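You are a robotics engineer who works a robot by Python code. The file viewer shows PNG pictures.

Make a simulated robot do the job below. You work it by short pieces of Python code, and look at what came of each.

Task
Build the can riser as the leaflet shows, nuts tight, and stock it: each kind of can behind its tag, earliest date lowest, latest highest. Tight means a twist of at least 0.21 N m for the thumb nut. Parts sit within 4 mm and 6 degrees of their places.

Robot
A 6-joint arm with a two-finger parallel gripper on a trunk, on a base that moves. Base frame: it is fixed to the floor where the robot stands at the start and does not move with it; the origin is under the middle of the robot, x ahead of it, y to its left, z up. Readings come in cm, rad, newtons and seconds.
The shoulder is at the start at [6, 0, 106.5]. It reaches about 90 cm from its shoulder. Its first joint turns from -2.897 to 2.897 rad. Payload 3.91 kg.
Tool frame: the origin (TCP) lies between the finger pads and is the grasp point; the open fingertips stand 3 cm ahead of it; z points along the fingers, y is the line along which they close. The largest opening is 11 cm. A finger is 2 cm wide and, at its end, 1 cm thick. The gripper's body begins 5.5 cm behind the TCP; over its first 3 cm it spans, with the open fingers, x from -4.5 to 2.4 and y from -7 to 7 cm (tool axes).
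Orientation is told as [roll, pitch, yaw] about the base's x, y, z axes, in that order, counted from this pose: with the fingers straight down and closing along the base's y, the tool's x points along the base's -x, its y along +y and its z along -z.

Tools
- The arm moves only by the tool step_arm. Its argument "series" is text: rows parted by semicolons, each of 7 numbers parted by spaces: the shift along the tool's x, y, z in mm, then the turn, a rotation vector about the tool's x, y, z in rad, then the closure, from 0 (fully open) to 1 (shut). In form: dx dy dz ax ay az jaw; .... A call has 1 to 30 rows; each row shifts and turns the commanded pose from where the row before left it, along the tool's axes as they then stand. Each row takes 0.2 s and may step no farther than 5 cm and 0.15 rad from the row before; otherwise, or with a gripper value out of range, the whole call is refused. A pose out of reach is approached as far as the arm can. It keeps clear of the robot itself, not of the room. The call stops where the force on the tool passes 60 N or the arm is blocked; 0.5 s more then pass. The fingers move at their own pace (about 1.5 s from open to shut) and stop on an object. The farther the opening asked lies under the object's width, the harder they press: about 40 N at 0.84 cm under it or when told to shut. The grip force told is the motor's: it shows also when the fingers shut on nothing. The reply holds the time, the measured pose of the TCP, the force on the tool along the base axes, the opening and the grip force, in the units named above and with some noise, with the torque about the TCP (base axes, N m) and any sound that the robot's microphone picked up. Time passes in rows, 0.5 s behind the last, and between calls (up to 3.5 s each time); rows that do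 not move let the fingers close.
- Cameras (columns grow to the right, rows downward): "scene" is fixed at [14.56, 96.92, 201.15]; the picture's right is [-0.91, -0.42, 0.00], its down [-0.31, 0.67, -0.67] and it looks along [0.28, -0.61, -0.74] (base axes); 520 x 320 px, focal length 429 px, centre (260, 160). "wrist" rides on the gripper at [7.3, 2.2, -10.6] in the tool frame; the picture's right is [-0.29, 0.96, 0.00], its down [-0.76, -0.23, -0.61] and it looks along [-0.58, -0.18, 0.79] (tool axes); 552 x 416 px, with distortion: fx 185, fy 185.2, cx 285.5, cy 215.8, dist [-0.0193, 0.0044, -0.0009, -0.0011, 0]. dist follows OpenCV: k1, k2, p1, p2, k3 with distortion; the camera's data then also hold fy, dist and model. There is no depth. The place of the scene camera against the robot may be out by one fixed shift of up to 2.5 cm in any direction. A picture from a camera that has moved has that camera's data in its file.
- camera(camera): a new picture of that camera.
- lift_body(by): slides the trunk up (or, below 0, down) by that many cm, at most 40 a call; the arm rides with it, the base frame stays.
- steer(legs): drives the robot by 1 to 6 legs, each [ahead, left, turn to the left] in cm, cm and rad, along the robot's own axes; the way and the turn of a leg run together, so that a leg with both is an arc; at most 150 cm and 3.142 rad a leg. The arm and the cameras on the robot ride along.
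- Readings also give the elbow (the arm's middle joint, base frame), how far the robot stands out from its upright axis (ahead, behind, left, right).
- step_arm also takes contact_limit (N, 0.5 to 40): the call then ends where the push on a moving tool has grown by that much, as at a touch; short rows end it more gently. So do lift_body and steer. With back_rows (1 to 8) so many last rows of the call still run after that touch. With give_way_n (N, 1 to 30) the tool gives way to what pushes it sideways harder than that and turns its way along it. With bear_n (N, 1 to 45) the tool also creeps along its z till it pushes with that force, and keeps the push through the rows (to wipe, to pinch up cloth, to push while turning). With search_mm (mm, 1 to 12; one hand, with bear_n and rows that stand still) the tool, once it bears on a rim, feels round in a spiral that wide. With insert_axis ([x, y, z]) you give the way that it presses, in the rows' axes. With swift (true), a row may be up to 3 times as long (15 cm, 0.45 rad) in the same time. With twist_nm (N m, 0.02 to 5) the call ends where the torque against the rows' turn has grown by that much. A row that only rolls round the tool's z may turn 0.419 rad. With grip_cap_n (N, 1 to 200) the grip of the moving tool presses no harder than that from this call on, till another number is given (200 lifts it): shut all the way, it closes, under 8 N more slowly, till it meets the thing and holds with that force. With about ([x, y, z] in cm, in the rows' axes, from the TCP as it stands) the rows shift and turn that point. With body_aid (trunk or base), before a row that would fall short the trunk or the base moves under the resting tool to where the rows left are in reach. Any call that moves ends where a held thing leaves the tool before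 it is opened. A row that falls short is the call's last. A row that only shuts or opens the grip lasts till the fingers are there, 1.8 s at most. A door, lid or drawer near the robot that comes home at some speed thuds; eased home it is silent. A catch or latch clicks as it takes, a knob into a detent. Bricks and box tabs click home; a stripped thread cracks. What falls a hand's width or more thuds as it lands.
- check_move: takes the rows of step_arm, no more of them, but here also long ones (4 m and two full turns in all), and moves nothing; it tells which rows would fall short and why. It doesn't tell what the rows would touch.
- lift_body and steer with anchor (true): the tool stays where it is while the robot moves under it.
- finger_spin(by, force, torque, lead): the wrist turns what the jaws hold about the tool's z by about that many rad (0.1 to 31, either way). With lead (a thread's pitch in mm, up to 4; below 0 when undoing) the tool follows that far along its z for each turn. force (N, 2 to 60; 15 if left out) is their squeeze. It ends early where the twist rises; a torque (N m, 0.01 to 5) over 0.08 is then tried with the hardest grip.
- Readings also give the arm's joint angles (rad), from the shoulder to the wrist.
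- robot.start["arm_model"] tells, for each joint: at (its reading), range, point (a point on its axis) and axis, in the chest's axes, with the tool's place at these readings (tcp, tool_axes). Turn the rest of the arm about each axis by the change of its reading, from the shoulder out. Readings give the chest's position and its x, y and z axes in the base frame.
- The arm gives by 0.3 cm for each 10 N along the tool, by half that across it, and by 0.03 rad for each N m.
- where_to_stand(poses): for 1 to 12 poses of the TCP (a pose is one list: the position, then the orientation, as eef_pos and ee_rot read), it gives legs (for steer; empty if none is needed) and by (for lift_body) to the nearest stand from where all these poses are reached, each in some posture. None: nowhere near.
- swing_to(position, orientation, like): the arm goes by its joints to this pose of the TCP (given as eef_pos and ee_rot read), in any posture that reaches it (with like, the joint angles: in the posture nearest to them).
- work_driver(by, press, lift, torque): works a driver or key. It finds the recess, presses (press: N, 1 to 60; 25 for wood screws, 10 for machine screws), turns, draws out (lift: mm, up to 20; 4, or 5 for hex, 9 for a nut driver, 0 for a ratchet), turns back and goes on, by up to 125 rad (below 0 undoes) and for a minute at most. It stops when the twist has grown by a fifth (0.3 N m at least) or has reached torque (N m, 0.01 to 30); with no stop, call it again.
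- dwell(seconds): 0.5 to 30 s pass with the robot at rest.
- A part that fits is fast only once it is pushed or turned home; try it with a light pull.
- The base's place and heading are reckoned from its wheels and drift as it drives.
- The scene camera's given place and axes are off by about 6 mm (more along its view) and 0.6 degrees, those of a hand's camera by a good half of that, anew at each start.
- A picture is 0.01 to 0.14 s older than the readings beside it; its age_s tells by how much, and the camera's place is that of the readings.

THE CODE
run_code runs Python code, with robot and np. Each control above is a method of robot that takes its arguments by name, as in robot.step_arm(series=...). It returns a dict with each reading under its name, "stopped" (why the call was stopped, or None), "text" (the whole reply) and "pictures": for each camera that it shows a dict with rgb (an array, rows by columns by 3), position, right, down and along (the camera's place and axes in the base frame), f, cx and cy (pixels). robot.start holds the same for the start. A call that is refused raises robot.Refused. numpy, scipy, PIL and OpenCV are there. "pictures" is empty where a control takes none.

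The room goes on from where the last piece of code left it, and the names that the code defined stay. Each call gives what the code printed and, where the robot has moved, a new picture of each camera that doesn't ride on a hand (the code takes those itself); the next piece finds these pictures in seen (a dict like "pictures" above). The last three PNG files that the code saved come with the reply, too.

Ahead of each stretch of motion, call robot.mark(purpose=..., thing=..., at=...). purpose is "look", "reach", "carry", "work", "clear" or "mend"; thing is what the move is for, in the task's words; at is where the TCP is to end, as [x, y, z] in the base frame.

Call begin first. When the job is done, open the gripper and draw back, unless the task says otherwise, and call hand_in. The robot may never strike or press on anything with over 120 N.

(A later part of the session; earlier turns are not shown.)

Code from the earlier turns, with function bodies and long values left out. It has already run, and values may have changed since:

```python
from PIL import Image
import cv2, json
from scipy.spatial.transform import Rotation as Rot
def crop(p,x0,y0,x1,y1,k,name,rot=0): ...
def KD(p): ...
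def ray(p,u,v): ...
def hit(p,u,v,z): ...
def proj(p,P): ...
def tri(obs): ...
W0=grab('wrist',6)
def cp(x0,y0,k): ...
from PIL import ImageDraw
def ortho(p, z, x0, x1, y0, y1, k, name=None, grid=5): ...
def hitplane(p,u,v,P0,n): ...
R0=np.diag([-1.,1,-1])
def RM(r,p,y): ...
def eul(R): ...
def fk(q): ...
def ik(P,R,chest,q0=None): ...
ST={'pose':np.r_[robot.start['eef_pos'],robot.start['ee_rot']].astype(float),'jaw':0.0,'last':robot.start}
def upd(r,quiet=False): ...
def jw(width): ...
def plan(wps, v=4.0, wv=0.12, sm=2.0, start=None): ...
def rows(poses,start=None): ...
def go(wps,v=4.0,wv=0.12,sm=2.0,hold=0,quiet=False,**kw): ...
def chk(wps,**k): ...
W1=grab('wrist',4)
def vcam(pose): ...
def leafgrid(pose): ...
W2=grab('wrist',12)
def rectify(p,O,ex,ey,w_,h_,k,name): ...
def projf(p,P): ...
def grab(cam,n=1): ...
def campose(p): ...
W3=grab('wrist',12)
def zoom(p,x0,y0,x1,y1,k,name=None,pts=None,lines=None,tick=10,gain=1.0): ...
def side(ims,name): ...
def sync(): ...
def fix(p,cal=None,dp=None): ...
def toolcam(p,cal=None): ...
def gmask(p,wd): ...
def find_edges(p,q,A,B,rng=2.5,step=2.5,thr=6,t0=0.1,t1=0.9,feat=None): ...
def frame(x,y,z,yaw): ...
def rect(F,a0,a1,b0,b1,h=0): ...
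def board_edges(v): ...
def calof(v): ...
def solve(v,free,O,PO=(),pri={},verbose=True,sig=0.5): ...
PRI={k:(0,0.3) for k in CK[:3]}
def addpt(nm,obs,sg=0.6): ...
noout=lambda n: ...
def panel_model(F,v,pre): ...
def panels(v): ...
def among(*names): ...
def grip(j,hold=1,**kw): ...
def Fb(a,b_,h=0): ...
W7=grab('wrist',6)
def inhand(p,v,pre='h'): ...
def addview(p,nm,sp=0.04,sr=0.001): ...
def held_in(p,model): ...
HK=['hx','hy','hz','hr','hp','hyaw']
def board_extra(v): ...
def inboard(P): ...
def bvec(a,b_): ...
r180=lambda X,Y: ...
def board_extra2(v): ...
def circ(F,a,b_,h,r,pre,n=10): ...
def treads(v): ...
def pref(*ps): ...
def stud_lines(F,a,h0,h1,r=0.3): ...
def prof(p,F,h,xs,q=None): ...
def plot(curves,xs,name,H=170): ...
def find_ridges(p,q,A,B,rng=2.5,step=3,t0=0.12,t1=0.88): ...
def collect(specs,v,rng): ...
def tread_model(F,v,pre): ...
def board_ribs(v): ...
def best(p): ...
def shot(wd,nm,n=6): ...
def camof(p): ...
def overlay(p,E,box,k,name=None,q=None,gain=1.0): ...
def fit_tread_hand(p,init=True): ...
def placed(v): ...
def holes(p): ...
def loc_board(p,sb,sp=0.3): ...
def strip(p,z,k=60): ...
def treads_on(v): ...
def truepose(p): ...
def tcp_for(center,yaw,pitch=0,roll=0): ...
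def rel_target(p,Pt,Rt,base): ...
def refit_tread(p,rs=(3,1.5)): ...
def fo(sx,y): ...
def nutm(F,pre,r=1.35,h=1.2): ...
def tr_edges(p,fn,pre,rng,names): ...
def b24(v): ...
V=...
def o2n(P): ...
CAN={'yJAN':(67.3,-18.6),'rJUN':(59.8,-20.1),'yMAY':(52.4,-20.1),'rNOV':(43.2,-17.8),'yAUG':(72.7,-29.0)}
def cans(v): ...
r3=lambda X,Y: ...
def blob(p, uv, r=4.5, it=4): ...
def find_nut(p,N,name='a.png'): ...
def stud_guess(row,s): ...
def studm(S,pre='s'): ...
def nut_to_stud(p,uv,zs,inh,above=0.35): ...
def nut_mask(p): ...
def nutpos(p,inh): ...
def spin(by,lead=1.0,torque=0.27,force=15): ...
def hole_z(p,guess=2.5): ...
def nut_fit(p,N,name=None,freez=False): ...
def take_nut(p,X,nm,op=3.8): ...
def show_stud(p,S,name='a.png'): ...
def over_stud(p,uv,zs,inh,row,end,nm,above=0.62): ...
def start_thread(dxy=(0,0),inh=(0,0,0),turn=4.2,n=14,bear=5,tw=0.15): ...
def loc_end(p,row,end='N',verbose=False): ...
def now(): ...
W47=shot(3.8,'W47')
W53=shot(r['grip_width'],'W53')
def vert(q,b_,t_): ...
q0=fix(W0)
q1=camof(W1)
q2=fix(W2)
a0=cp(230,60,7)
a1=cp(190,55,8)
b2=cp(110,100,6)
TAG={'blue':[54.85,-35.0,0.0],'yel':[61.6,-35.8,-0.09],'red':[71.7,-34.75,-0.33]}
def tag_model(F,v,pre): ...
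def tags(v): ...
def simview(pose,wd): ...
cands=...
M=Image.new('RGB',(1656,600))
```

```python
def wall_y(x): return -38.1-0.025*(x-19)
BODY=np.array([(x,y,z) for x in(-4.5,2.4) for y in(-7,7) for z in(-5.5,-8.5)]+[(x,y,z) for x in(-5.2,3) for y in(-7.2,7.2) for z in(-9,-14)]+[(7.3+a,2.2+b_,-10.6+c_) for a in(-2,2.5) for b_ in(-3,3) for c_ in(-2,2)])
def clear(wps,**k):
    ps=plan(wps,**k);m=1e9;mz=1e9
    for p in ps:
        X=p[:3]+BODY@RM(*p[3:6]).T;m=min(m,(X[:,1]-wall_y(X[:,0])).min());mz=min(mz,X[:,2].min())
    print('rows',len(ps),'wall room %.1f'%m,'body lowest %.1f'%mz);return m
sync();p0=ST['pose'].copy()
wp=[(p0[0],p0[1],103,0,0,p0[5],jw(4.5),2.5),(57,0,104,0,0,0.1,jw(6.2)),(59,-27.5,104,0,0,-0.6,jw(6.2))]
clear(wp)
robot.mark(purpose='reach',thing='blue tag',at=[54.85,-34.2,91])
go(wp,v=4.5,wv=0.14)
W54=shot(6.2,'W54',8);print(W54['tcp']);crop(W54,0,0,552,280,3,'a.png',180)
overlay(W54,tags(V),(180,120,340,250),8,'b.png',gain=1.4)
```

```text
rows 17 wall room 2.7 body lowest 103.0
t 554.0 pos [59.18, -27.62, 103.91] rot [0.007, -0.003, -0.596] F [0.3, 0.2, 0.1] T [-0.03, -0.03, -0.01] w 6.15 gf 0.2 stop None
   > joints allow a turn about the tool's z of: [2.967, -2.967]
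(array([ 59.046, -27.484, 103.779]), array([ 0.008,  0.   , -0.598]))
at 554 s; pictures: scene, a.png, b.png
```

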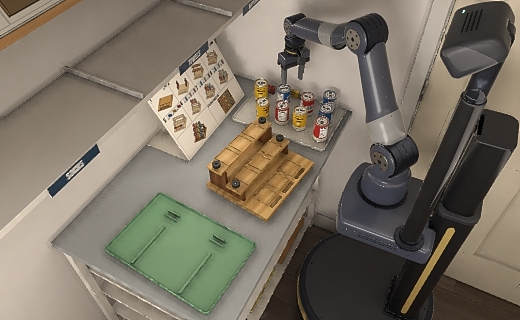

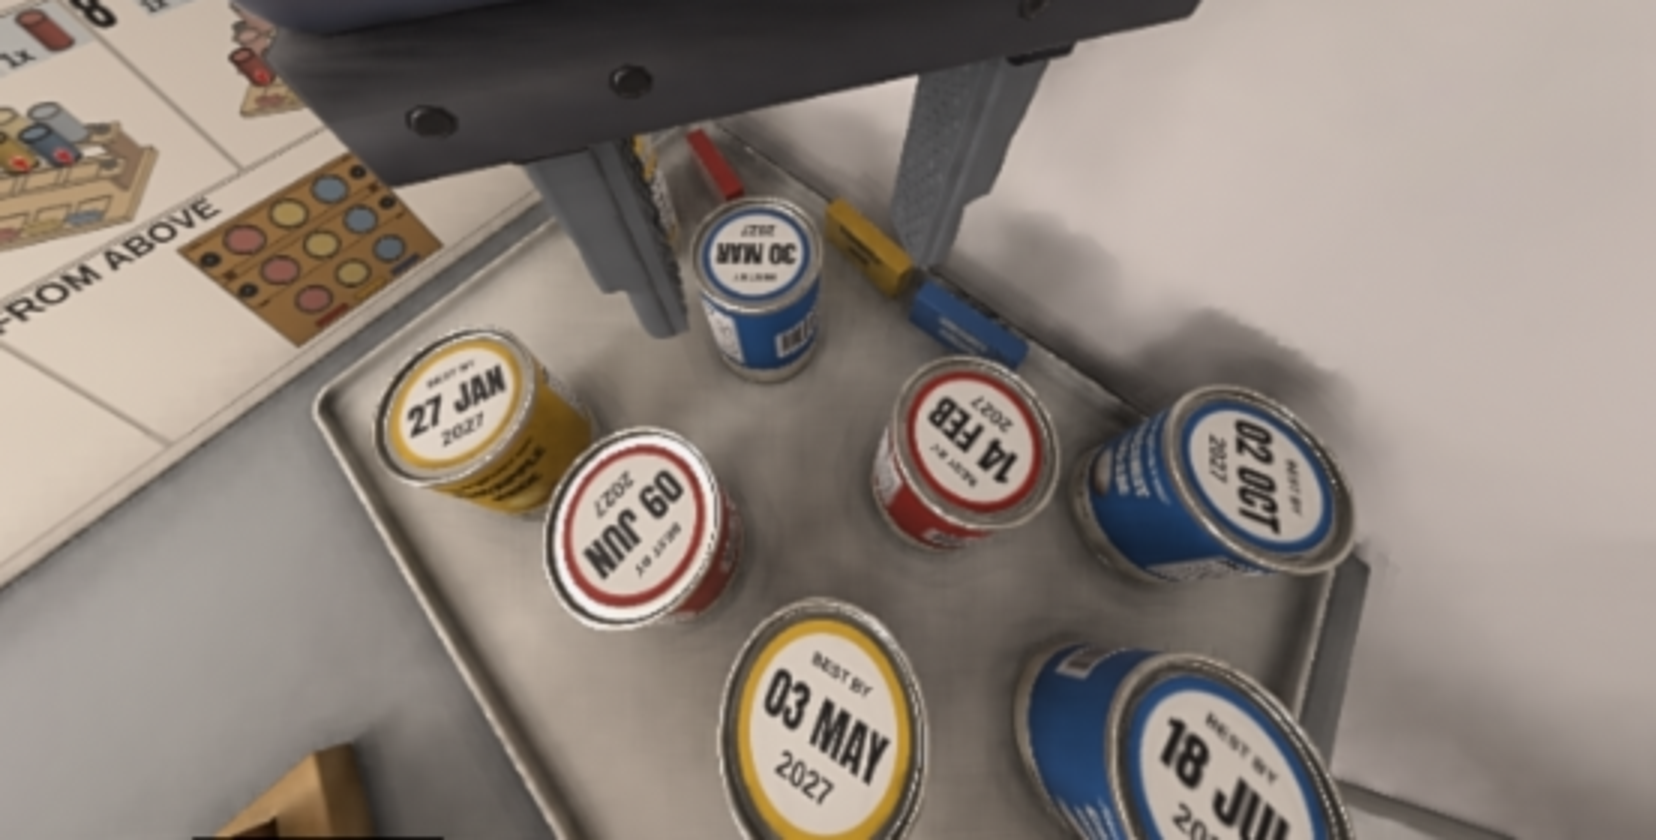

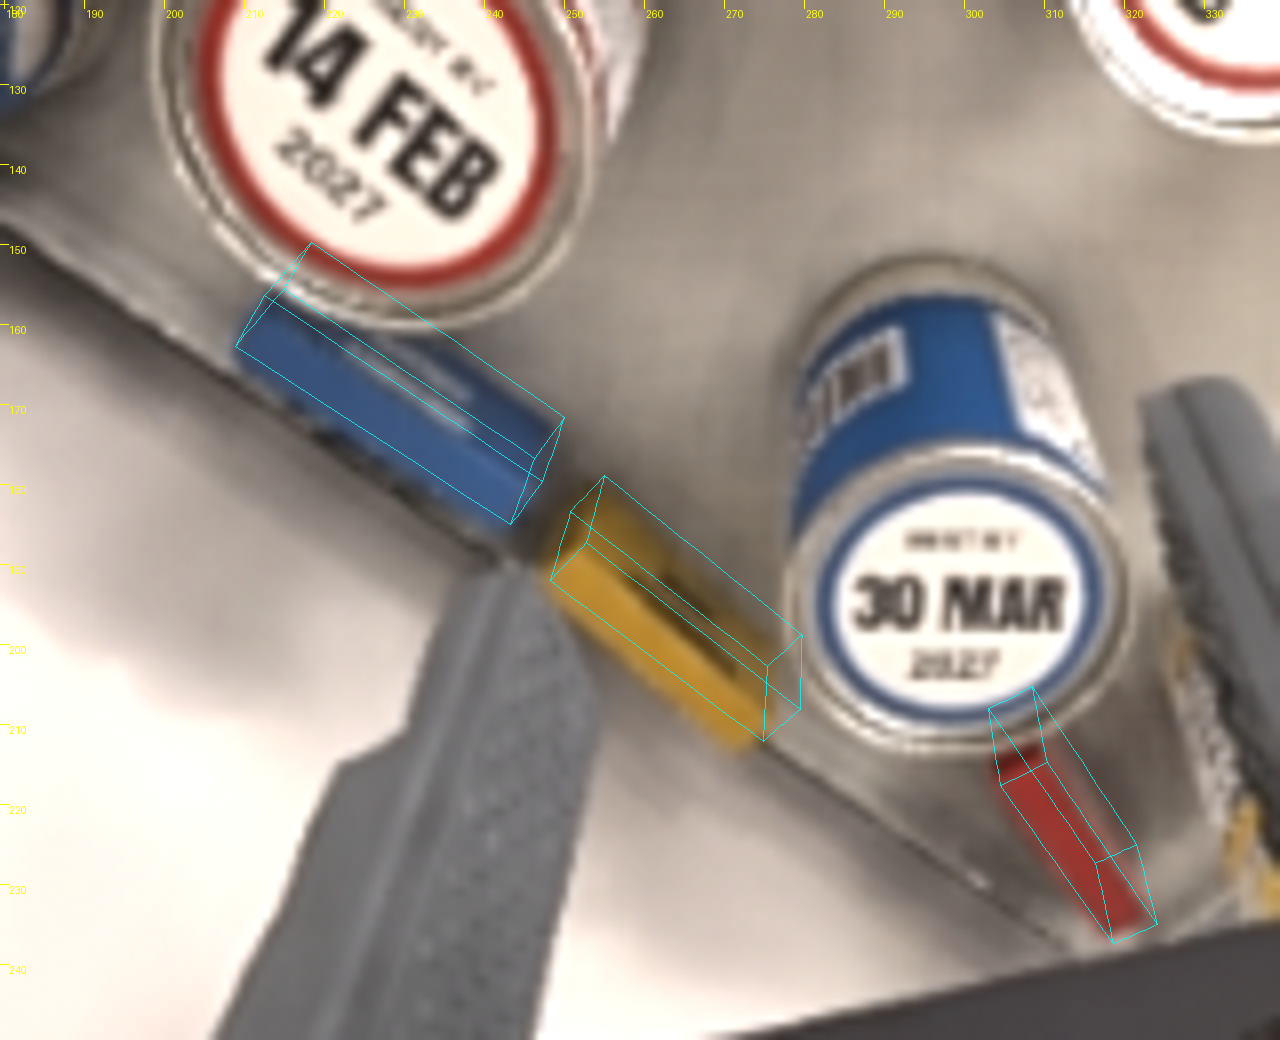

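```python
z54=cp(180,120,8);q=camof(W54)
for k,cs in(('blue',[(233,358),(503,536),(535,468)]),('yel',[(540,582),(737,755),(768,714)]),('red',[(992,772),(1105,938),(1145,915)])):
    P=[hit(q,*z54(*c_),89.52) for c_ in cs];u=(P[1]-P[0]);L=np.linalg.norm(u);u/=L;n_=np.array([-u[1],u[0],0]);C=(P[0]+P[1])/2+0.56*n_
    V[k+'x'],V[k+'y'],V[k+'a']=C[0],C[1],np.arctan2(u[1],u[0]);print(k,C,L,V[k+'a'])
GKEY=[k+s for k in TAG for s in 'xya']
for rng in(2,1.3):
    O=collect([(W54,tags,among('bluetop0 bluetop1 bluetop3 bluebot1 yeltop0 yeltop1 yeltop2 yeltop3 redtop0 redtop1 redtop2 redtop3')),(W7,tags,among('bluev2 bluetop1 yeltop0 yeltop3 yelv0'))],V,rng)
    q_=camof(W47);E=tags(V)
    for nm,t1 in(('redv0',.9),('redv3',.9),('redtop3',.9),('redbot3',.9),('redtop0',.35),('redtop2',.3),('redbot2',.3)):
        a_,b_=(0.05,t1) if nm=='redtop0' or t1>.5 else (0.7,0.95)
        s=find_edges(W47,q_,*E[nm],rng*2,t0=a_,t1=b_)
        if len(s):O.append((W47,tags,nm,s))
    V=solve(V,GKEY+['gl','gt','gh'],O,(),PRI,verbose=rng<2)
side([overlay(W54,tags(V),(195,140,335,250),7,gain=1.4),overlay(W47,tags(V),(20,30,130,130),7,gain=1.6)],'a.png')
ortho(q,94.8,38,80,-42,-12,26,'b.png',grid=2)
```

```text
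blue [ 54.891 -35.261  89.52 ] 5.453686736166935 -0.01182182357412819
yel [ 61.471 -36.192  89.52 ] 5.477076021595106 -0.1766209149385814
red [ 71.372 -34.67   89.52 ] 5.6332408106958205 -0.3488103100588939
bluex=54.88(0.026)  bluey=-35.28(0.044)  bluea=-0.002873(0.028)  yelx=61.51(0.039)  yely=-36.13(0.04)  yela=-0.2044(0.024)  redx=71.48(0.029)  redy=-34.71(0.027)  reda=-0.3402(0.012)  gl=2.755(0.024)  gt=0.5647(0.0087)  gh=2.848(0.023)
rms 0.7795699512840345 216
at 554 s; pictures: a.png, b.png
```

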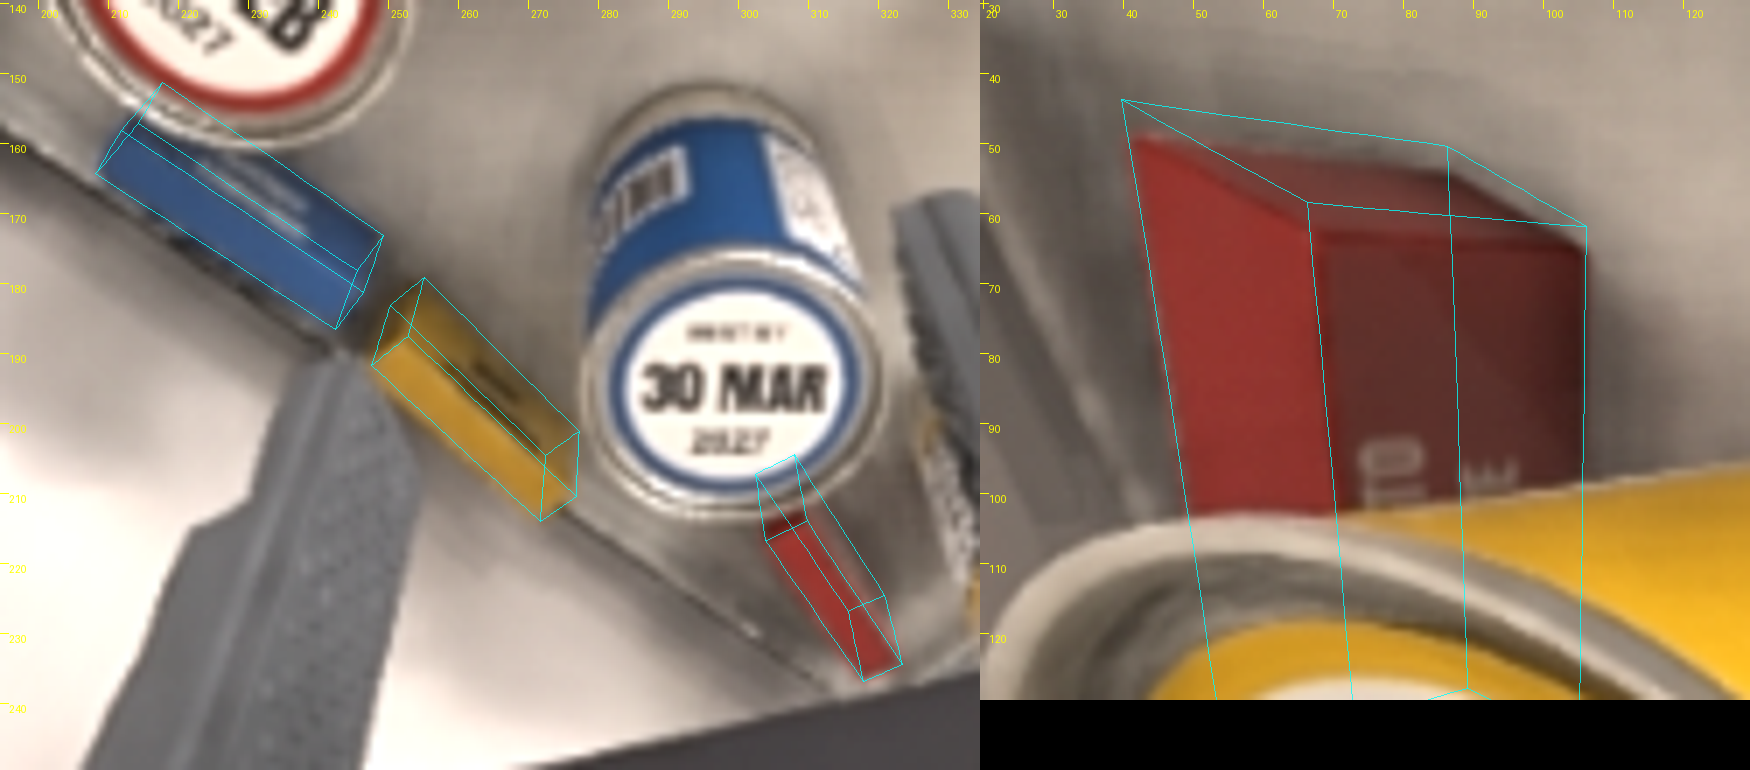

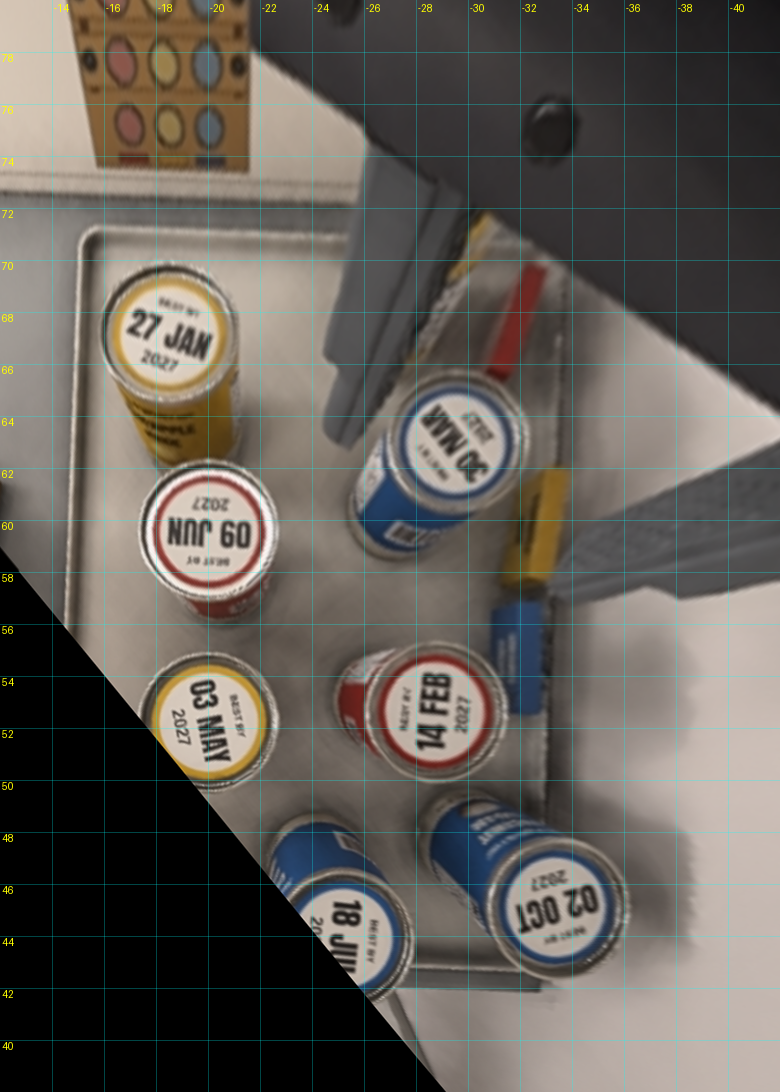

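```python
CAN.update({'yJAN':(67.2,-18.55),'rJUN':(59.6,-20.05),'yMAY':(52.25,-20.05),'bMAR':(63.1,-29.6),'rFEB':(52.65,-28.7),'bJUL':(43.95,-25.15),'bOCT':(45.1,-33.45)})
def tip2tcp(tip,E_): return np.array(tip)-3.0*RM(*E_)[:,2]
def can_room(pose,wd,skip=()):
    R=RM(*pose[3:6]);P=np.array(pose[:3])
    pts=[(x,y,-5.5) for x in np.linspace(-4.5,2.4,8) for y in np.linspace(-7,7,15)]+[(2.4,y,z) for y in np.linspace(-7,7,15) for z in(-6.5,-7.5,-8.5)]
    pts+=[(x,s*(wd/2+t*f),z) for x in(-1,0,1) for s in(1,-1) for z,t in[(z_,1.1 if z_>0.9 else 1.55+0.06*(0.9-z_)) for z_ in np.linspace(-5.5,3,18)] for f in(0,.5,1)]
    X=P+np.array(pts)@R.T;out={}
    for k,(x,y) in CAN.items():
        if k in skip:continue
        dr=np.hypot(X[:,0]-x,X[:,1]-y)-2.68;dz=X[:,2]-95.0
        d=np.where((dr>0)&(dz>0),np.hypot(dr,dz),np.maximum(dr,dz)).min()
        if d<2:out[k]=round(float(d),2)
    Y=P+BODY@R.T;return out,round(float((Y[:,1]-wall_y(Y[:,0])).min()),2)
Eb=[0,-0.15,-np.pi/2];Gb=tip2tcp([54.6,-34.5,88.15],Eb);print(Gb,can_room([*Gb,*Eb],6.3))
for th,yo,ya in((0.3,0.4,-0.19),(0.35,0.4,-0.19),(0.28,0.6,-0.19),(0.25,0.5,-0.1)):
    E_=[0,-th,-np.pi/2+ya];G_=tip2tcp([61.5+yo*0.19,-36.15+yo,88.25],E_);print('yel',th,yo,can_room([*G_,*E_],6.3))
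for th,yo in((0.2,0.4),(0.25,0.4),(0.3,0.3)):
    E_=[0,-th,-np.pi/2-0.34];G_=tip2tcp([71.6+yo*0.33,-34.72+yo*.94,88.25],E_);print('red',th,yo,can_room([*G_,*E_],6.3))
H=Gb+[0,0,2.4]
wp=[(56,-29,102.5,0,-0.08,-1.25,jw(6.3)),(H[0],H[1]+0.6,99,*Eb,jw(6.3)),(H[0],H[1],96,*Eb,jw(6.3),2.5),(*H,*Eb,jw(6.3),1.5)]
clear(wp);print([can_room(p,6.3) for p in plan(wp)[-5:]])
```

```text
[ 54.6   -34.052  91.116] ({'bMAR': 1.2, 'rFEB': 1.2, 'bOCT': 1.38}, 0.96)
yel 0.3 0.4 ({'bMAR': 0.66, 'rFEB': 0.8}, 0.5)
yel 0.35 0.4 ({'yAUG': 1.81, 'bMAR': 0.41, 'rFEB': 0.59}, 0.97)
yel 0.28 0.6 ({'bMAR': 0.76, 'rFEB': 0.87}, 0.52)
yel 0.25 0.5 ({'bMAR': 0.89, 'rFEB': 0.96}, 0.74)
red 0.2 0.4 ({'yAUG': 1.08, 'bMAR': 1.36}, 0.26)
red 0.25 0.4 ({'yAUG': 0.78, 'bMAR': 1.3}, 0.76)
red 0.3 0.3 ({'yAUG': 0.56, 'bMAR': 1.24}, 1.11)
rows 14 wall room 1.0 body lowest 98.6
[({'rFEB': 1.61}, 1.51), ({'rFEB': 1.87}, 1.13), ({'rFEB': 1.78}, 0.97), ({'rFEB': 1.64}, 0.96), ({'rFEB': 1.6, 'bOCT': 1.99}, 0.96)]
at 554 s; pictures: none, as the robot has not moved
```

```python
go([wp[0],(H[0],H[1]+0.7,99,*Eb,jw(6.3))],v=3.5,wv=0.14,quiet=True)
W55=shot(6.3,'W55')
r=go(wp[2:],v=2.5,sm=1,contact_limit=6)
W56=shot(6.3,'W56');print(W56['tcp'])
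crop(W55,0,0,552,280,2,'a.png',180)
overlay(W56,tags(V),(220,130,400,250),8,'b.png',gain=1.5)
```

```text
t 559.2 pos [54.78, -34.14, 93.5] rot [0.007, -0.148, -1.569] F [-0.5, -0.3, 0.2] T [-0.03, 0.01, -0.02] w 6.25 gf 0.1 stop None
   > joints allow a turn about the tool's z of: [1.92, -4.014]
(array([ 54.618, -34.022,  93.402]), array([ 0.007, -0.147, -1.569]))
at 559 s; pictures: scene, a.png, b.png
```

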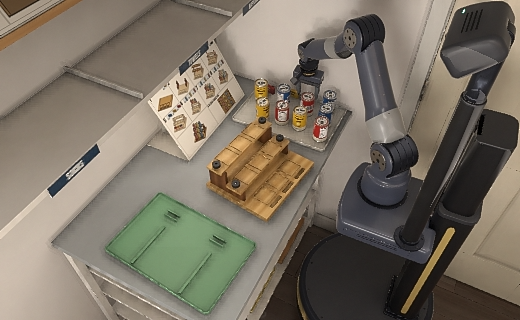

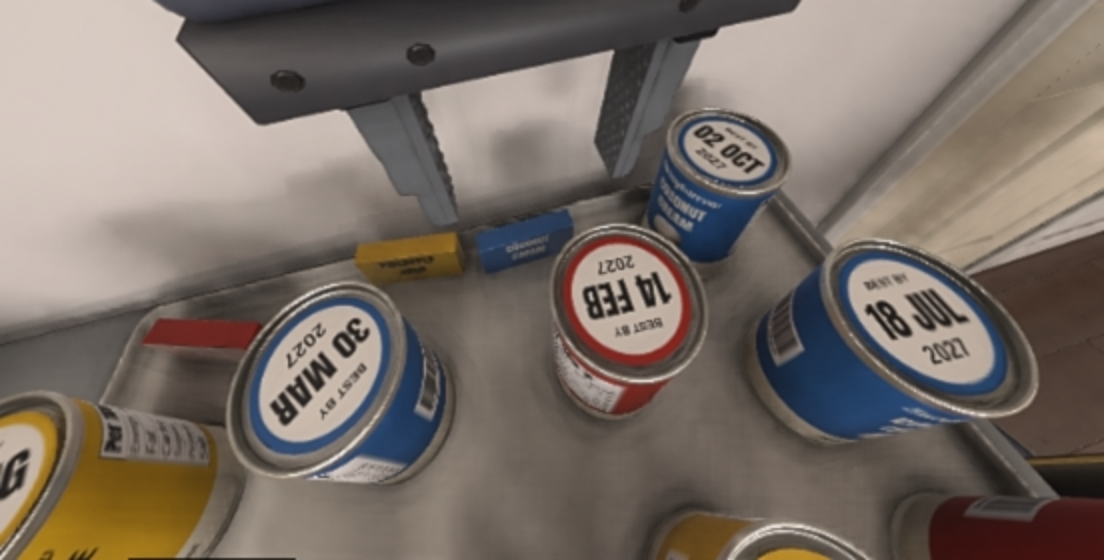

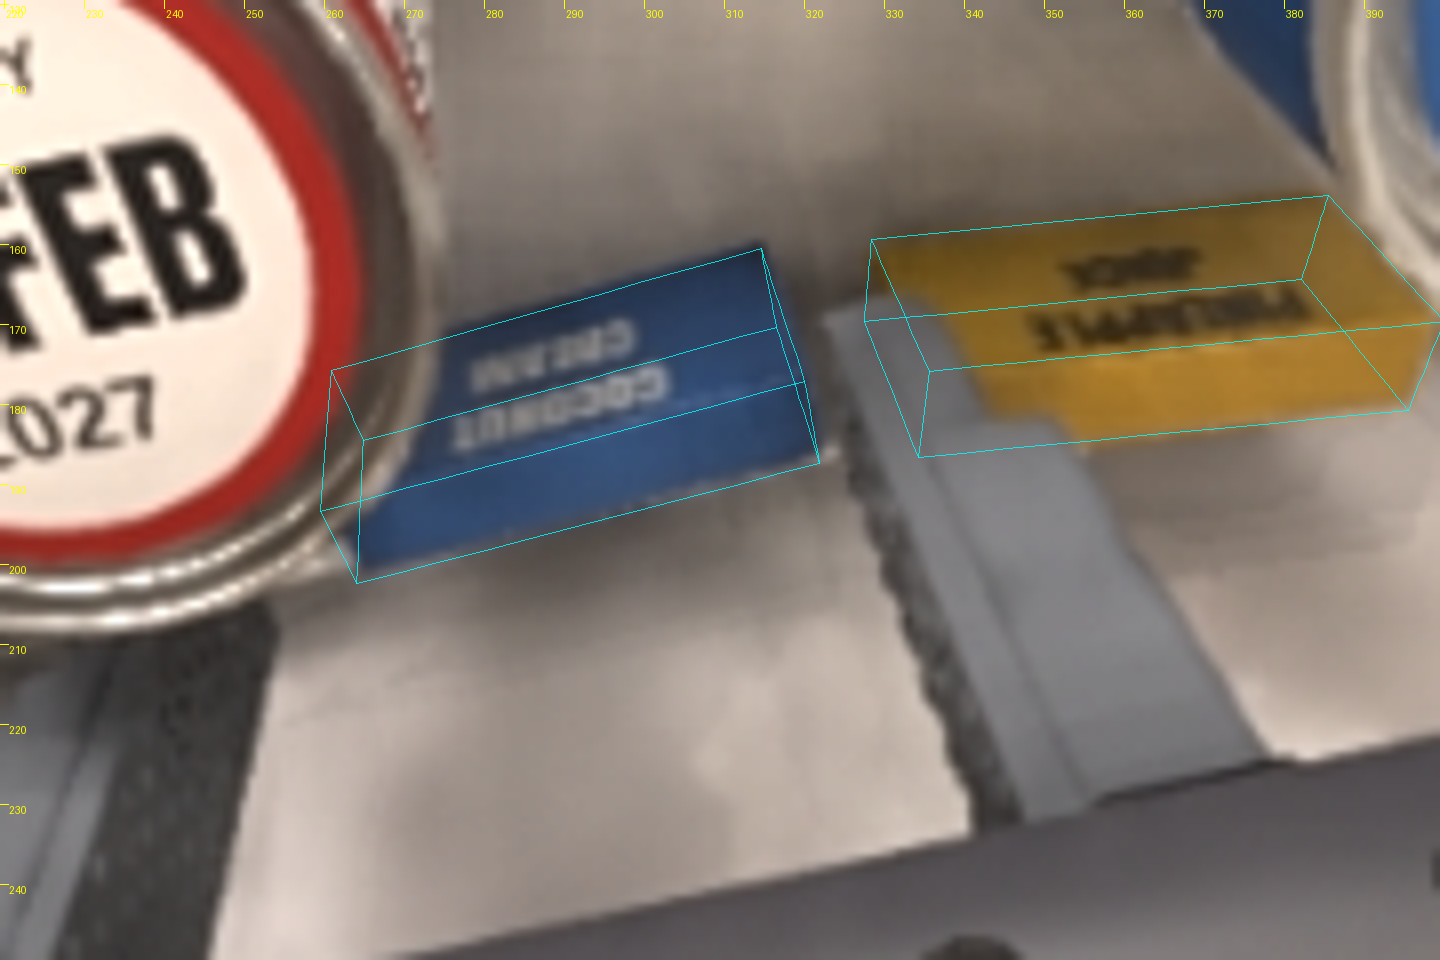

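```python
def col_edges(p,fn,names,rng,ft=None):
    q=camof(p);E=fn(V);O=[]
    for it in names:
        nm,t0,t1=(it,0.1,0.9) if isinstance(it,str) else it
        s=find_edges(p,q,*E[nm],rng,feat=ft,t0=t0,t1=t1,step=1.5)
        if len(s):O.append((p,fn,nm,s))
    return O
FB=(-1,0,1);FY=(0.5,0.5,-1);FR=(1,-1,0)
for rng in(2.5,1.5):
    O=col_edges(W56,tags,['bluetop0','bluetop1','bluev2',('bluebot2',0.05,0.7),('bluetop3',0.6,0.95)],rng,FB)+col_edges(W56,tags,[('yeltop0',.45,.95),'yeltop1','yelbot2',('yelv3',0.05,0.4)],rng,FY)
    O+=col_edges(W55,tags,['bluetop0','bluetop1','bluev2','bluetop3'],rng,FB)+col_edges(W55,tags,['yeltop0','yeltop1','yeltop3','yelv3','yelv2','yelbot2'],rng,FY)+col_edges(W55,tags,['redtop0','redtop1','redtop2'],rng,FR)
    for k in W55['ks']:PRI[k]=(0,0.15 if k[-1] in 'xyz' else 0.002)
    V=solve(V,GKEY+['gl','gt','gh']+W55['ks'],O,(),PRI,verbose=rng<2)
P,R=truepose(W56)
for nm,pt in(('inner,wall side',(-1,3.125,3)),('outer,wall side',(-1,4.125,3)),('near inner',(-1,-3.125,3))):print(nm,P+R@np.array(pt))
E=tags(V);print('blue far end',E['bluetop1']);print('yellow near end',E['yeltop3'])
side([overlay(W56,E,(250,140,410,220),6,gain=1.5),overlay(W55,E,(255,90,395,170),6,gain=1.5)],'a.png')
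```

```text
bluex=54.96(0.019)  bluey=-35.18(0.027)  bluea=-0.004236(0.013)  yelx=61.48(0.024)  yely=-36.13(0.029)  yela=-0.1685(0.0093)  redx=71.48(0.094)  redy=-34.68(0.049)  reda=-0.3296(0.012)  gl=2.725(0.016)  gt=0.5601(0.015)  gh=2.842(0.049)  W55_x=0.02715(0.028)  W55_y=0.04399(0.052)  W55_z=-0.05224(0.076)  W55_a=0.000102(0.002)  W55_b=0.0001905(0.0019)  W55_c=-4.671e-05(0.0019)
rms 0.1542504602046332 380
inner,wall side [ 57.766 -35.443  90.603]
outer,wall side [ 58.766 -35.44   90.61 ]
near inner [ 51.516 -35.459  90.559]
blue far end (array([ 57.683, -35.756,  89.512]), array([ 57.687, -34.636,  89.512]))
yellow near end (array([ 58.887, -35.123,  89.512]), array([ 58.699, -36.228,  89.512]))
at 559 s; pictures: a.png
```

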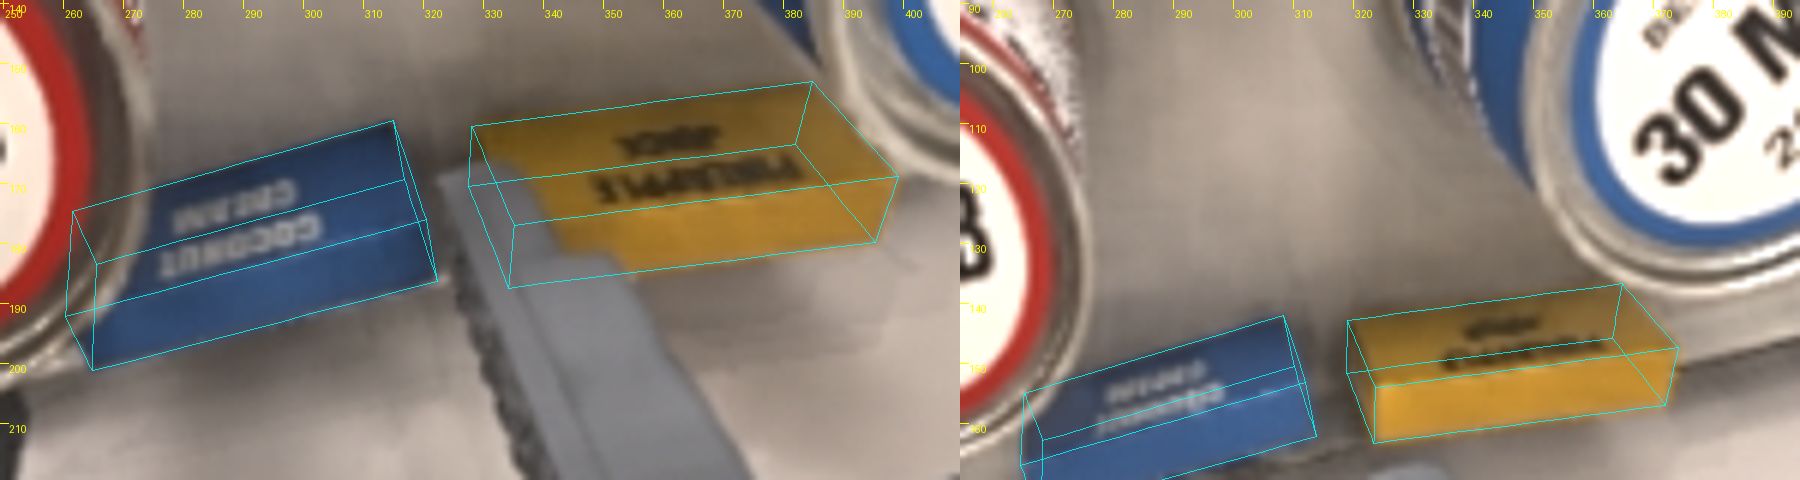

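```python
p0=ST['pose'].copy()
r=go([(p0[0],p0[1]+0.06,p0[2]-2.25,*p0[3:],jw(6.3),0.45)],sm=1,contact_limit=3)
W57=shot(6.3,'W57');print(W57['tcp'])
if not r['stopped']:
    grip(1.0,1,grip_cap_n=20)
    W58=shot(5.45,'W58')
    side([overlay(W57,tags(V),(240,140,410,240),5,gain=1.5),overlay(W58,tags(V),(240,140,410,240),5,gain=1.5)],'a.png')
else: overlay(W57,tags(V),(240,140,410,240),6,'a.png',gain=1.5)
```

```text
t 560.9 pos [54.61, -34.02, 91.29] rot [0.007, -0.148, -1.569] F [-0.2, -0.7, -0.9] T [-0.01, 0.0, -0.02] w 6.25 gf 0.0 stop None
   > joints allow a turn about the tool's z of: [1.92, -4.014]
(array([ 54.552, -33.975,  91.136]), array([ 0.007, -0.147, -1.57 ]))
t 561.9 pos [54.64, -33.92, 91.29] rot [0.006, -0.148, -1.568] F [0.2, 0.0, -0.7] T [-0.01, 0.0, 0.03] w 5.51 gf 18.6 stop None
   > mean force: [0.06, -0.03, 0.08]
   > joints allow a turn about the tool's z of: [1.92, -4.014]
at 562 s; pictures: scene, a.png
```

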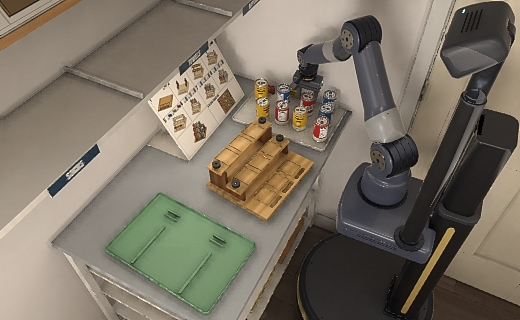

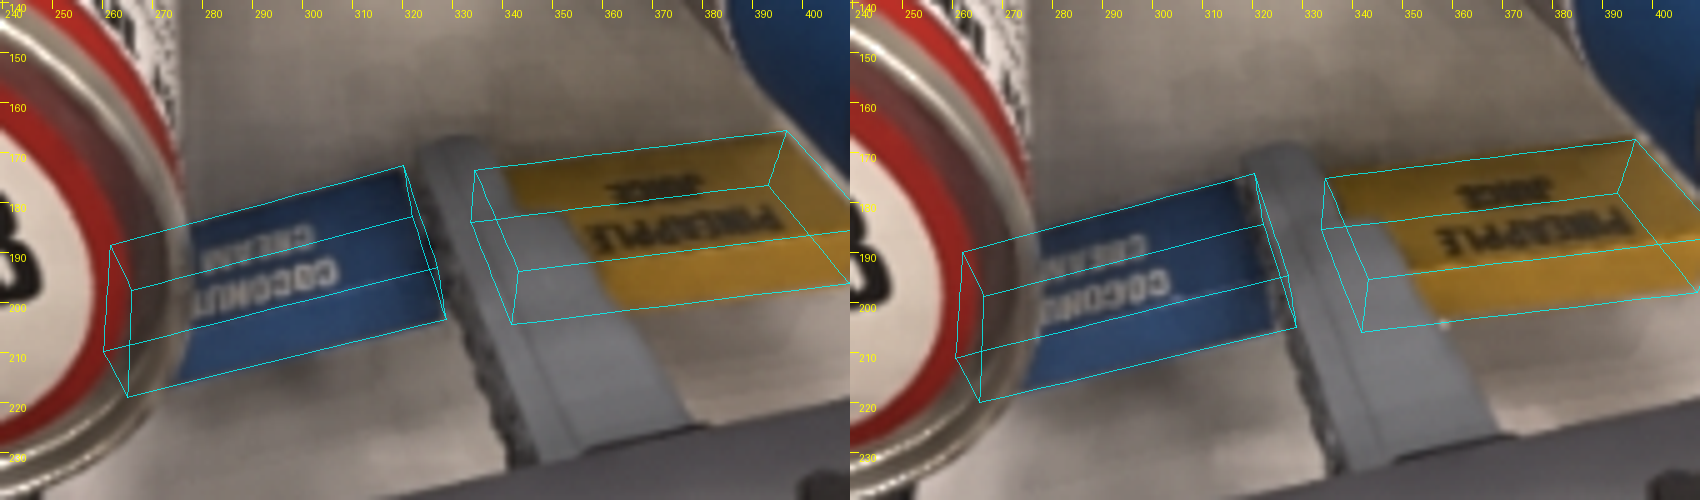

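```python
def set_hand_from(p,F0,yaw):
    P,R=truepose(p);Rl=R@R0.T
    h=Rl.T@(np.array(F0)-P);e_=Rot.from_matrix(Rl.T@Rot.from_euler('z',yaw).as_matrix()).as_euler('xyz')
    V.update(dict(zip(HK,[*h,*e_])));print('in hand',h,e_)
set_hand_from(W58,[W58['tcp'][0][0]+0.02,V['bluey']+0.03,V['gz']],0.0)
Pt,Rt=tcp_for(Fb(V['tx'],-V['ty'],0.8),V['byaw']+np.pi/2);Et=eul(Rt);print(Pt,Et)
p0=ST['pose'].copy()
wp=[(p0[0],p0[1]+0.1,94,*p0[3:],1,2),(p0[0],p0[1]+1.3,101.5,*p0[3:],1,3),(53,-26,102,0,-0.15,-1.35,1),(Pt[0]+1,Pt[1]-4,101,*Et,1),(Pt[0],Pt[1],96.5,*Et,1),(*Pt,*Et,1,2)]
clear(wp);chk(wp)
robot.mark(purpose='carry',thing='blue tag into the right slot',at=list(Pt-[0,0,1.8]))
go(wp,v=4,wv=0.14)
W59=shot(5.5,'W59');print(W59['tcp'])
E=held_in(W59,tag_model)(V);E.update(board_edges(V));E.update(board_ribs(V))
overlay(W59,E,(200,110,440,250),6,'a.png',gain=1.2)
```

```text
in hand [ 0.667 -0.007 -4.604] [0.144 0.005 1.568]
[41.549  3.671 93.255] [ 0.005 -0.144 -0.169]
rows 21 wall room 1.0 body lowest 96.9
21 every row is in reach
t 566.9 pos [41.51, 3.64, 93.23] rot [0.012, -0.144, -0.168] F [0.1, -0.3, -1.1] T [0.04, 0.01, -0.02] w 5.51 gf 19.1 stop None
   > joints allow a turn about the tool's z of: [2.618, -3.316]
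(array([41.486,  3.684, 93.131]), array([ 0.011, -0.143, -0.168]))
at 567 s; pictures: scene, a.png
```

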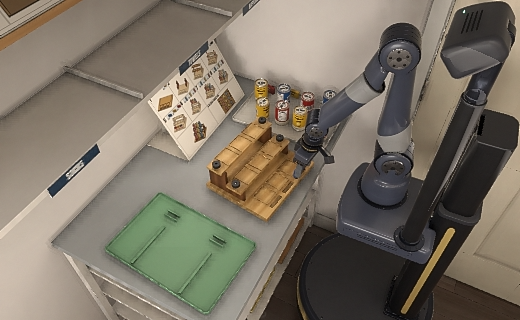

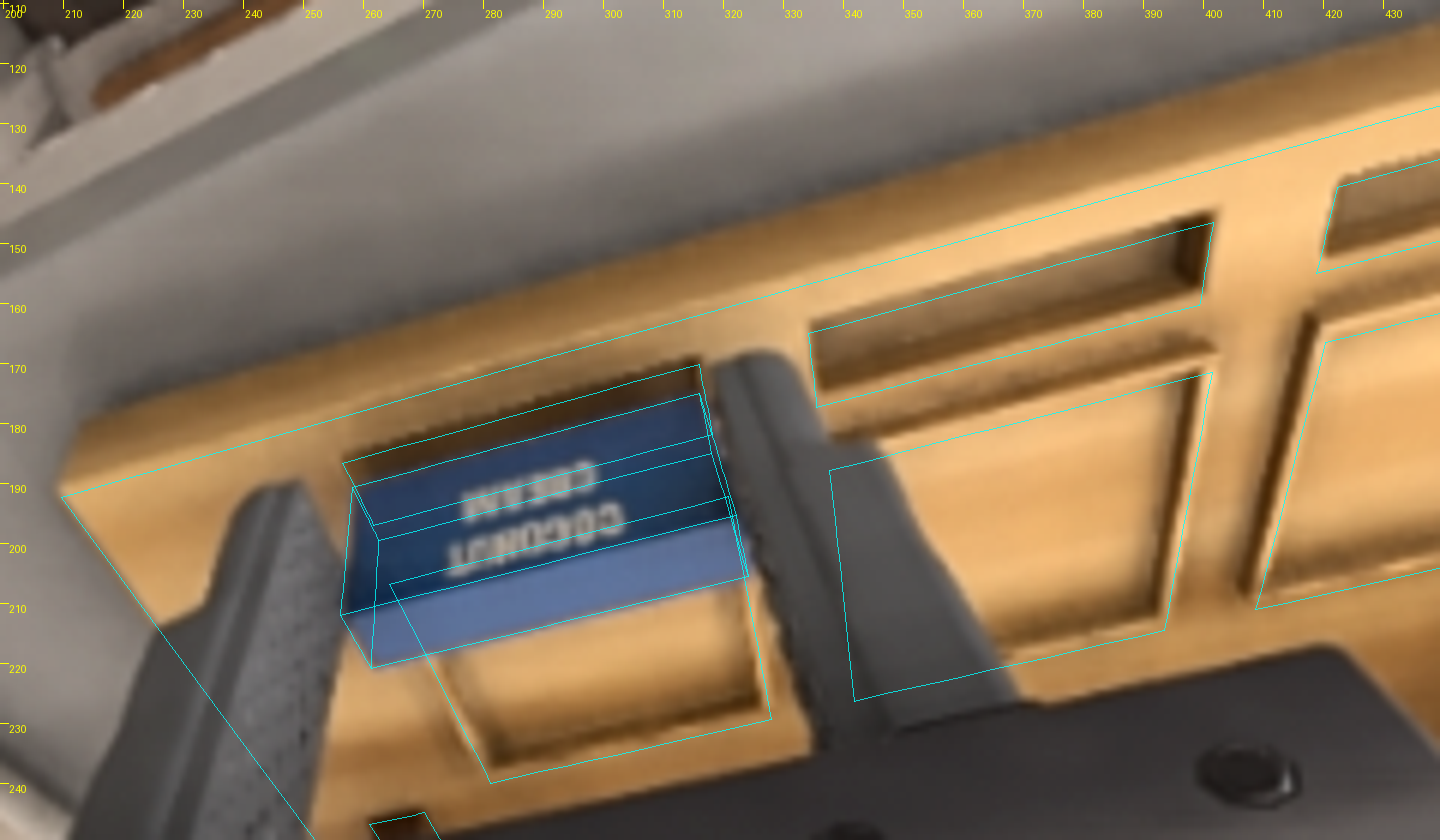

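```python
def tag_mask(p,fn):
    E=fn(V);pts=np.array([x for e_ in E.values() for x in e_]);m=np.zeros_like(p['mask'])
    cv2.fillConvexPoly(m,cv2.convexHull(projf(camof(p),pts).astype(np.int32)),1);return cv2.dilate(m,np.ones((5,5),np.uint8))
def fit_tag(p,ft,j,slots):
    h=held_in(p,tag_model);m0=p['mask'].copy();p['mask']=m0|tag_mask(p,h)
    for k in p['ks']:PRI[k]=(0,{'x':.4,'y':.4,'z':0.15,'a':.002,'b':.002,'c':.003}[k[-1]])
    for rng in(3,1.5):
        O=collect([(p,board_edges,pref(slots+' tag%d_3'%j)),(p,board_ribs,pref(' '.join('rc%d_'%i for i in(-1,0,1) if i!=j)))],V,rng);V.update(solve(V,p['ks'],O,(),PRI,verbose=rng<2))
    p['mask']=m0
    for k,sd in zip(HK,(.15,.05,.08,.03,.01,.01)):PRI[k]=(V[k],sd)
    for rng in(2,1.3):
        O=col_edges(p,h,['htop0','hbot2','htop3','hv3'],rng,ft)+col_edges(p,h,['htop2'],1.5);V.update(solve(V,HK,O,(),PRI,verbose=rng<2))
    F=held_in(p,lambda F,v,pre:F)(V);a_,b_=inboard(F(-2.75,0,0)),inboard(F(2.75,0,0));t_=inboard(F(0,0,2.85))
    print('bottom ends',a_,b_,'top',t_,'want',V['tx'],j*V['ty'])
    E=h(V);E.update(board_edges(V));overlay(p,E,(200,110,440,250),6,'a.png',gain=1.2)
    return a_,b_
a_,b_=fit_tag(W59,FB,-1,'tag0 tag1')
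```

```text
W59_x=0.1483(0.039)  W59_y=-0.0656(0.026)  W59_z=0.05213(0.052)  W59_a=-0.0002707(0.0018)  W59_b=-0.0009846(0.002)  W59_c=-5.748e-05(0.0017)
rms 0.25393730437751244 234
hx=0.6633(0.043)  hy=0.02681(0.038)  hz=-4.616(0.07)  hr=0.1641(0.013)  hp=0.005183(0.0092)  hyaw=1.568(0.0078)
rms 0.10625955747378847 125
bottom ends [-15.575 -10.124   0.7  ] [-15.588  -4.624   0.733] top [-15.524  -7.391   3.566] want -15.672107699138794 -7.398718571112389
at 567 s; pictures: a.png
```

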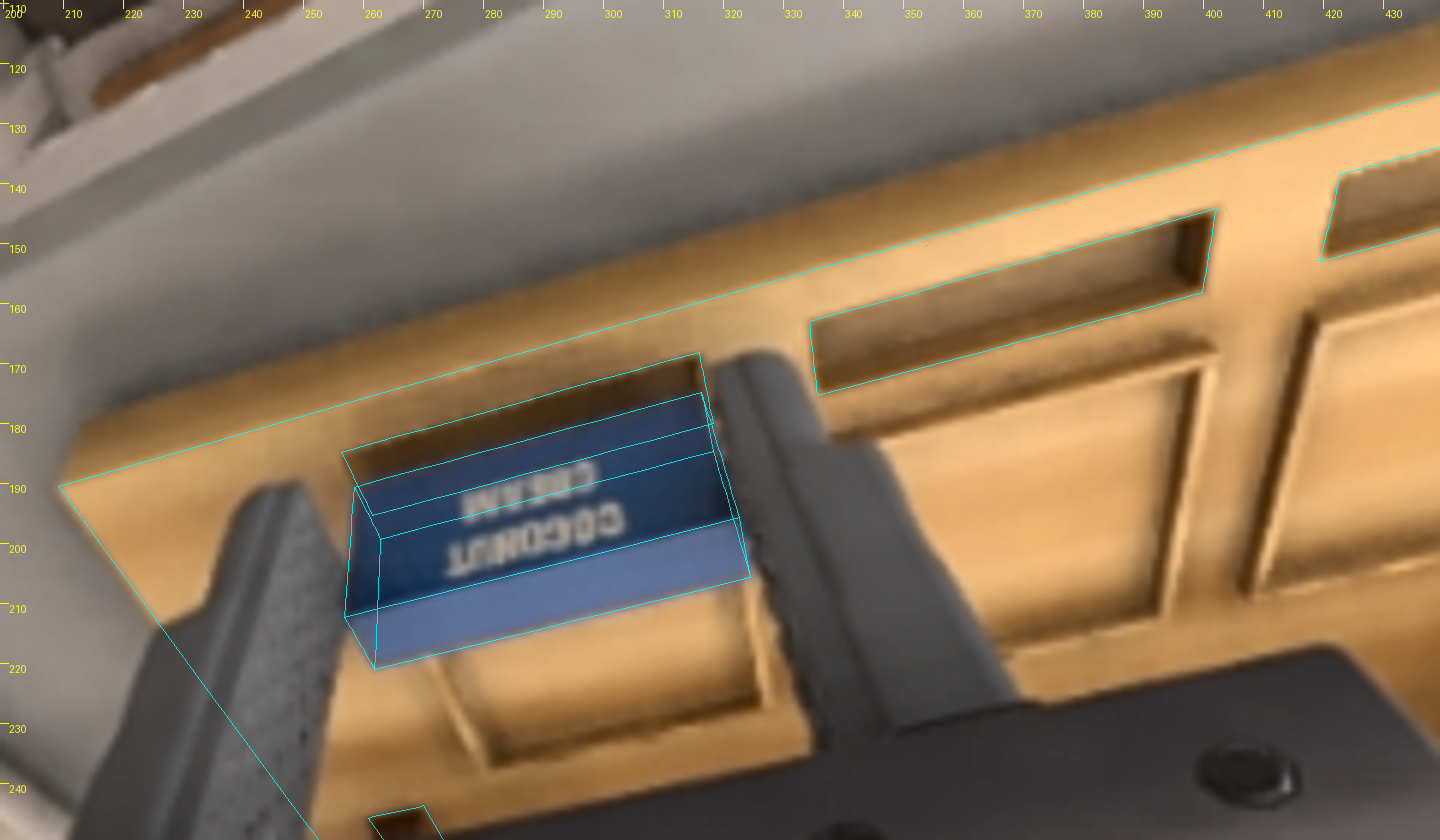

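```python
def seat_tag(p,a_,b_,j):
    c_=(a_+b_)/2;p0=ST['pose'].copy();P=p0[:3]+0.75*bvec(V['tx']-c_[0],j*V['ty']-c_[1]);dy=np.arctan2(b_[0]-a_[0],b_[1]-a_[1])
    e_=[p0[3],p0[4],p0[5]+dy];z0=now()[2]
    r=go([(P[0],P[1],P[2]-c_[2]+0.35,*e_,1,0.4),(P[0],P[1],P[2]-c_[2]-1.6,*e_,1,0.35)],sm=1,contact_limit=6)
    dep=z0-now()[2]-c_[2];print('depth',dep);return dep
dep=seat_tag(W59,a_,b_,-1)
W60=shot(5.5,'W60');zoom(W60,200,110,440,250,5,'a.png',gain=1.2)
```

```text
t 568.1 pos [41.44, 3.55, 92.94] rot [0.01, -0.144, -0.168] F [-0.9, -0.3, 1.4] T [-0.03, 0.02, 0.0] w 5.51 gf 18.7 stop stopped in row 3: the force on the tool changed by as much as was asked; the commanded pose now lies on the row's line, as far along as the tool got
   > joints allow a turn about the tool's z of: [2.443, -3.316]
   > stopped in row 3: the force on the tool changed by as much as was asked; the commanded pose now lies on the row's line, as far along as the tool got
depth -0.3827177036985816
at 568 s; pictures: scene, a.png
```

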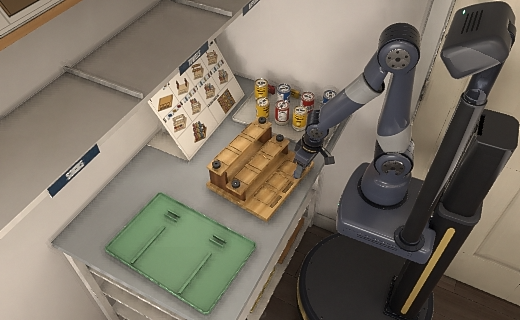

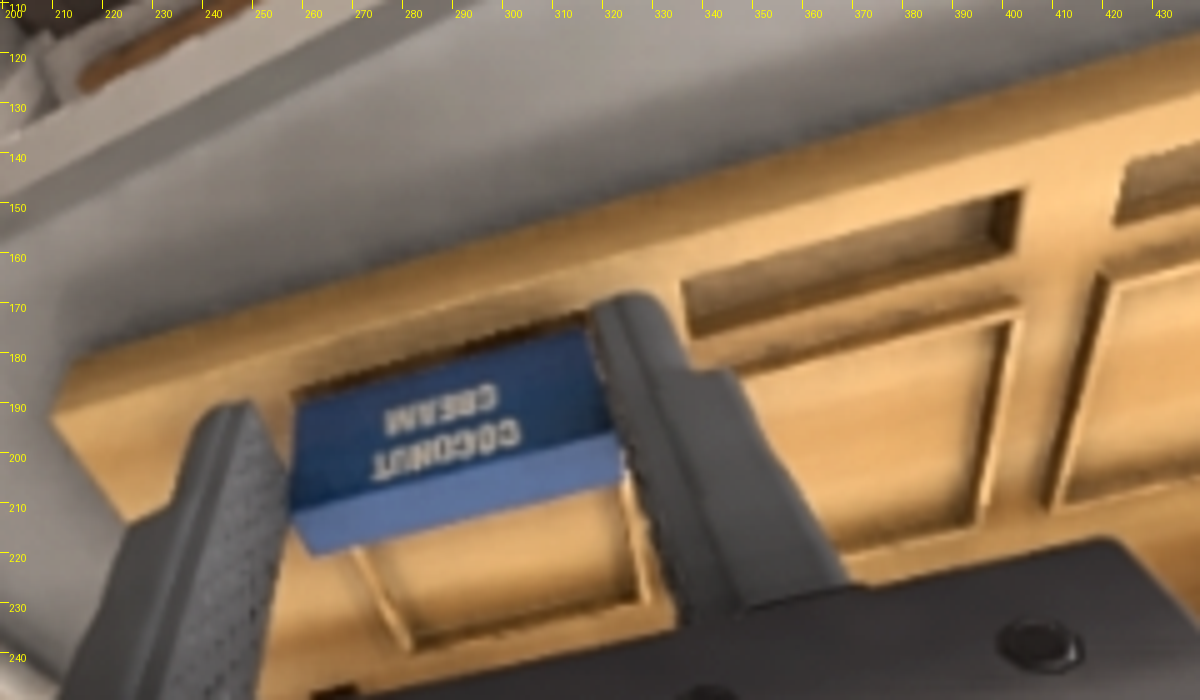

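```python
for k in('_x','_y','_z'):V['W60'+k]=V['W59'+k]
a_,b_=fit_tag(W60,FB,-1,'tag0 tag1')
h=held_in(W60,tag_model);q=camof(W60)
F=held_in(W60,lambda F,v,pre:F)(V);C=F(0,0,0);s=(V['bz']-q['position'][2])/(C[2]-q['position'][2]);print('scale',s,V['gl']*s*2,V['gt']*s*2,V['gh']*s)
C2=q['position']+s*(C-q['position']);print(inboard(C2))
```

```text
W60_x=0.1548(0.04)  W60_y=-0.0491(0.027)  W60_z=0.0747(0.054)  W60_a=-0.0002755(0.0017)  W60_b=-0.001306(0.0022)  W60_c=0.0007142(0.0017)
rms 0.2795235463020628 234
hx=0.6464(0.041)  hy=0.04573(0.032)  hz=-4.619(0.068)  hr=0.1723(0.013)  hp=0.005018(0.0092)  hyaw=1.568(0.0078)
rms 0.07331798908916456 128
bottom ends [-15.677 -10.143   0.381] [-15.694  -4.644   0.417] top [-15.602  -7.412   3.248] want -15.672107699138794 -7.398718571112389
scale 1.0286827913267464 5.606175859215829 1.152306593527085 2.923428656348474
[-15.396  -7.446   0.   ]
at 568 s; pictures: a.png
```

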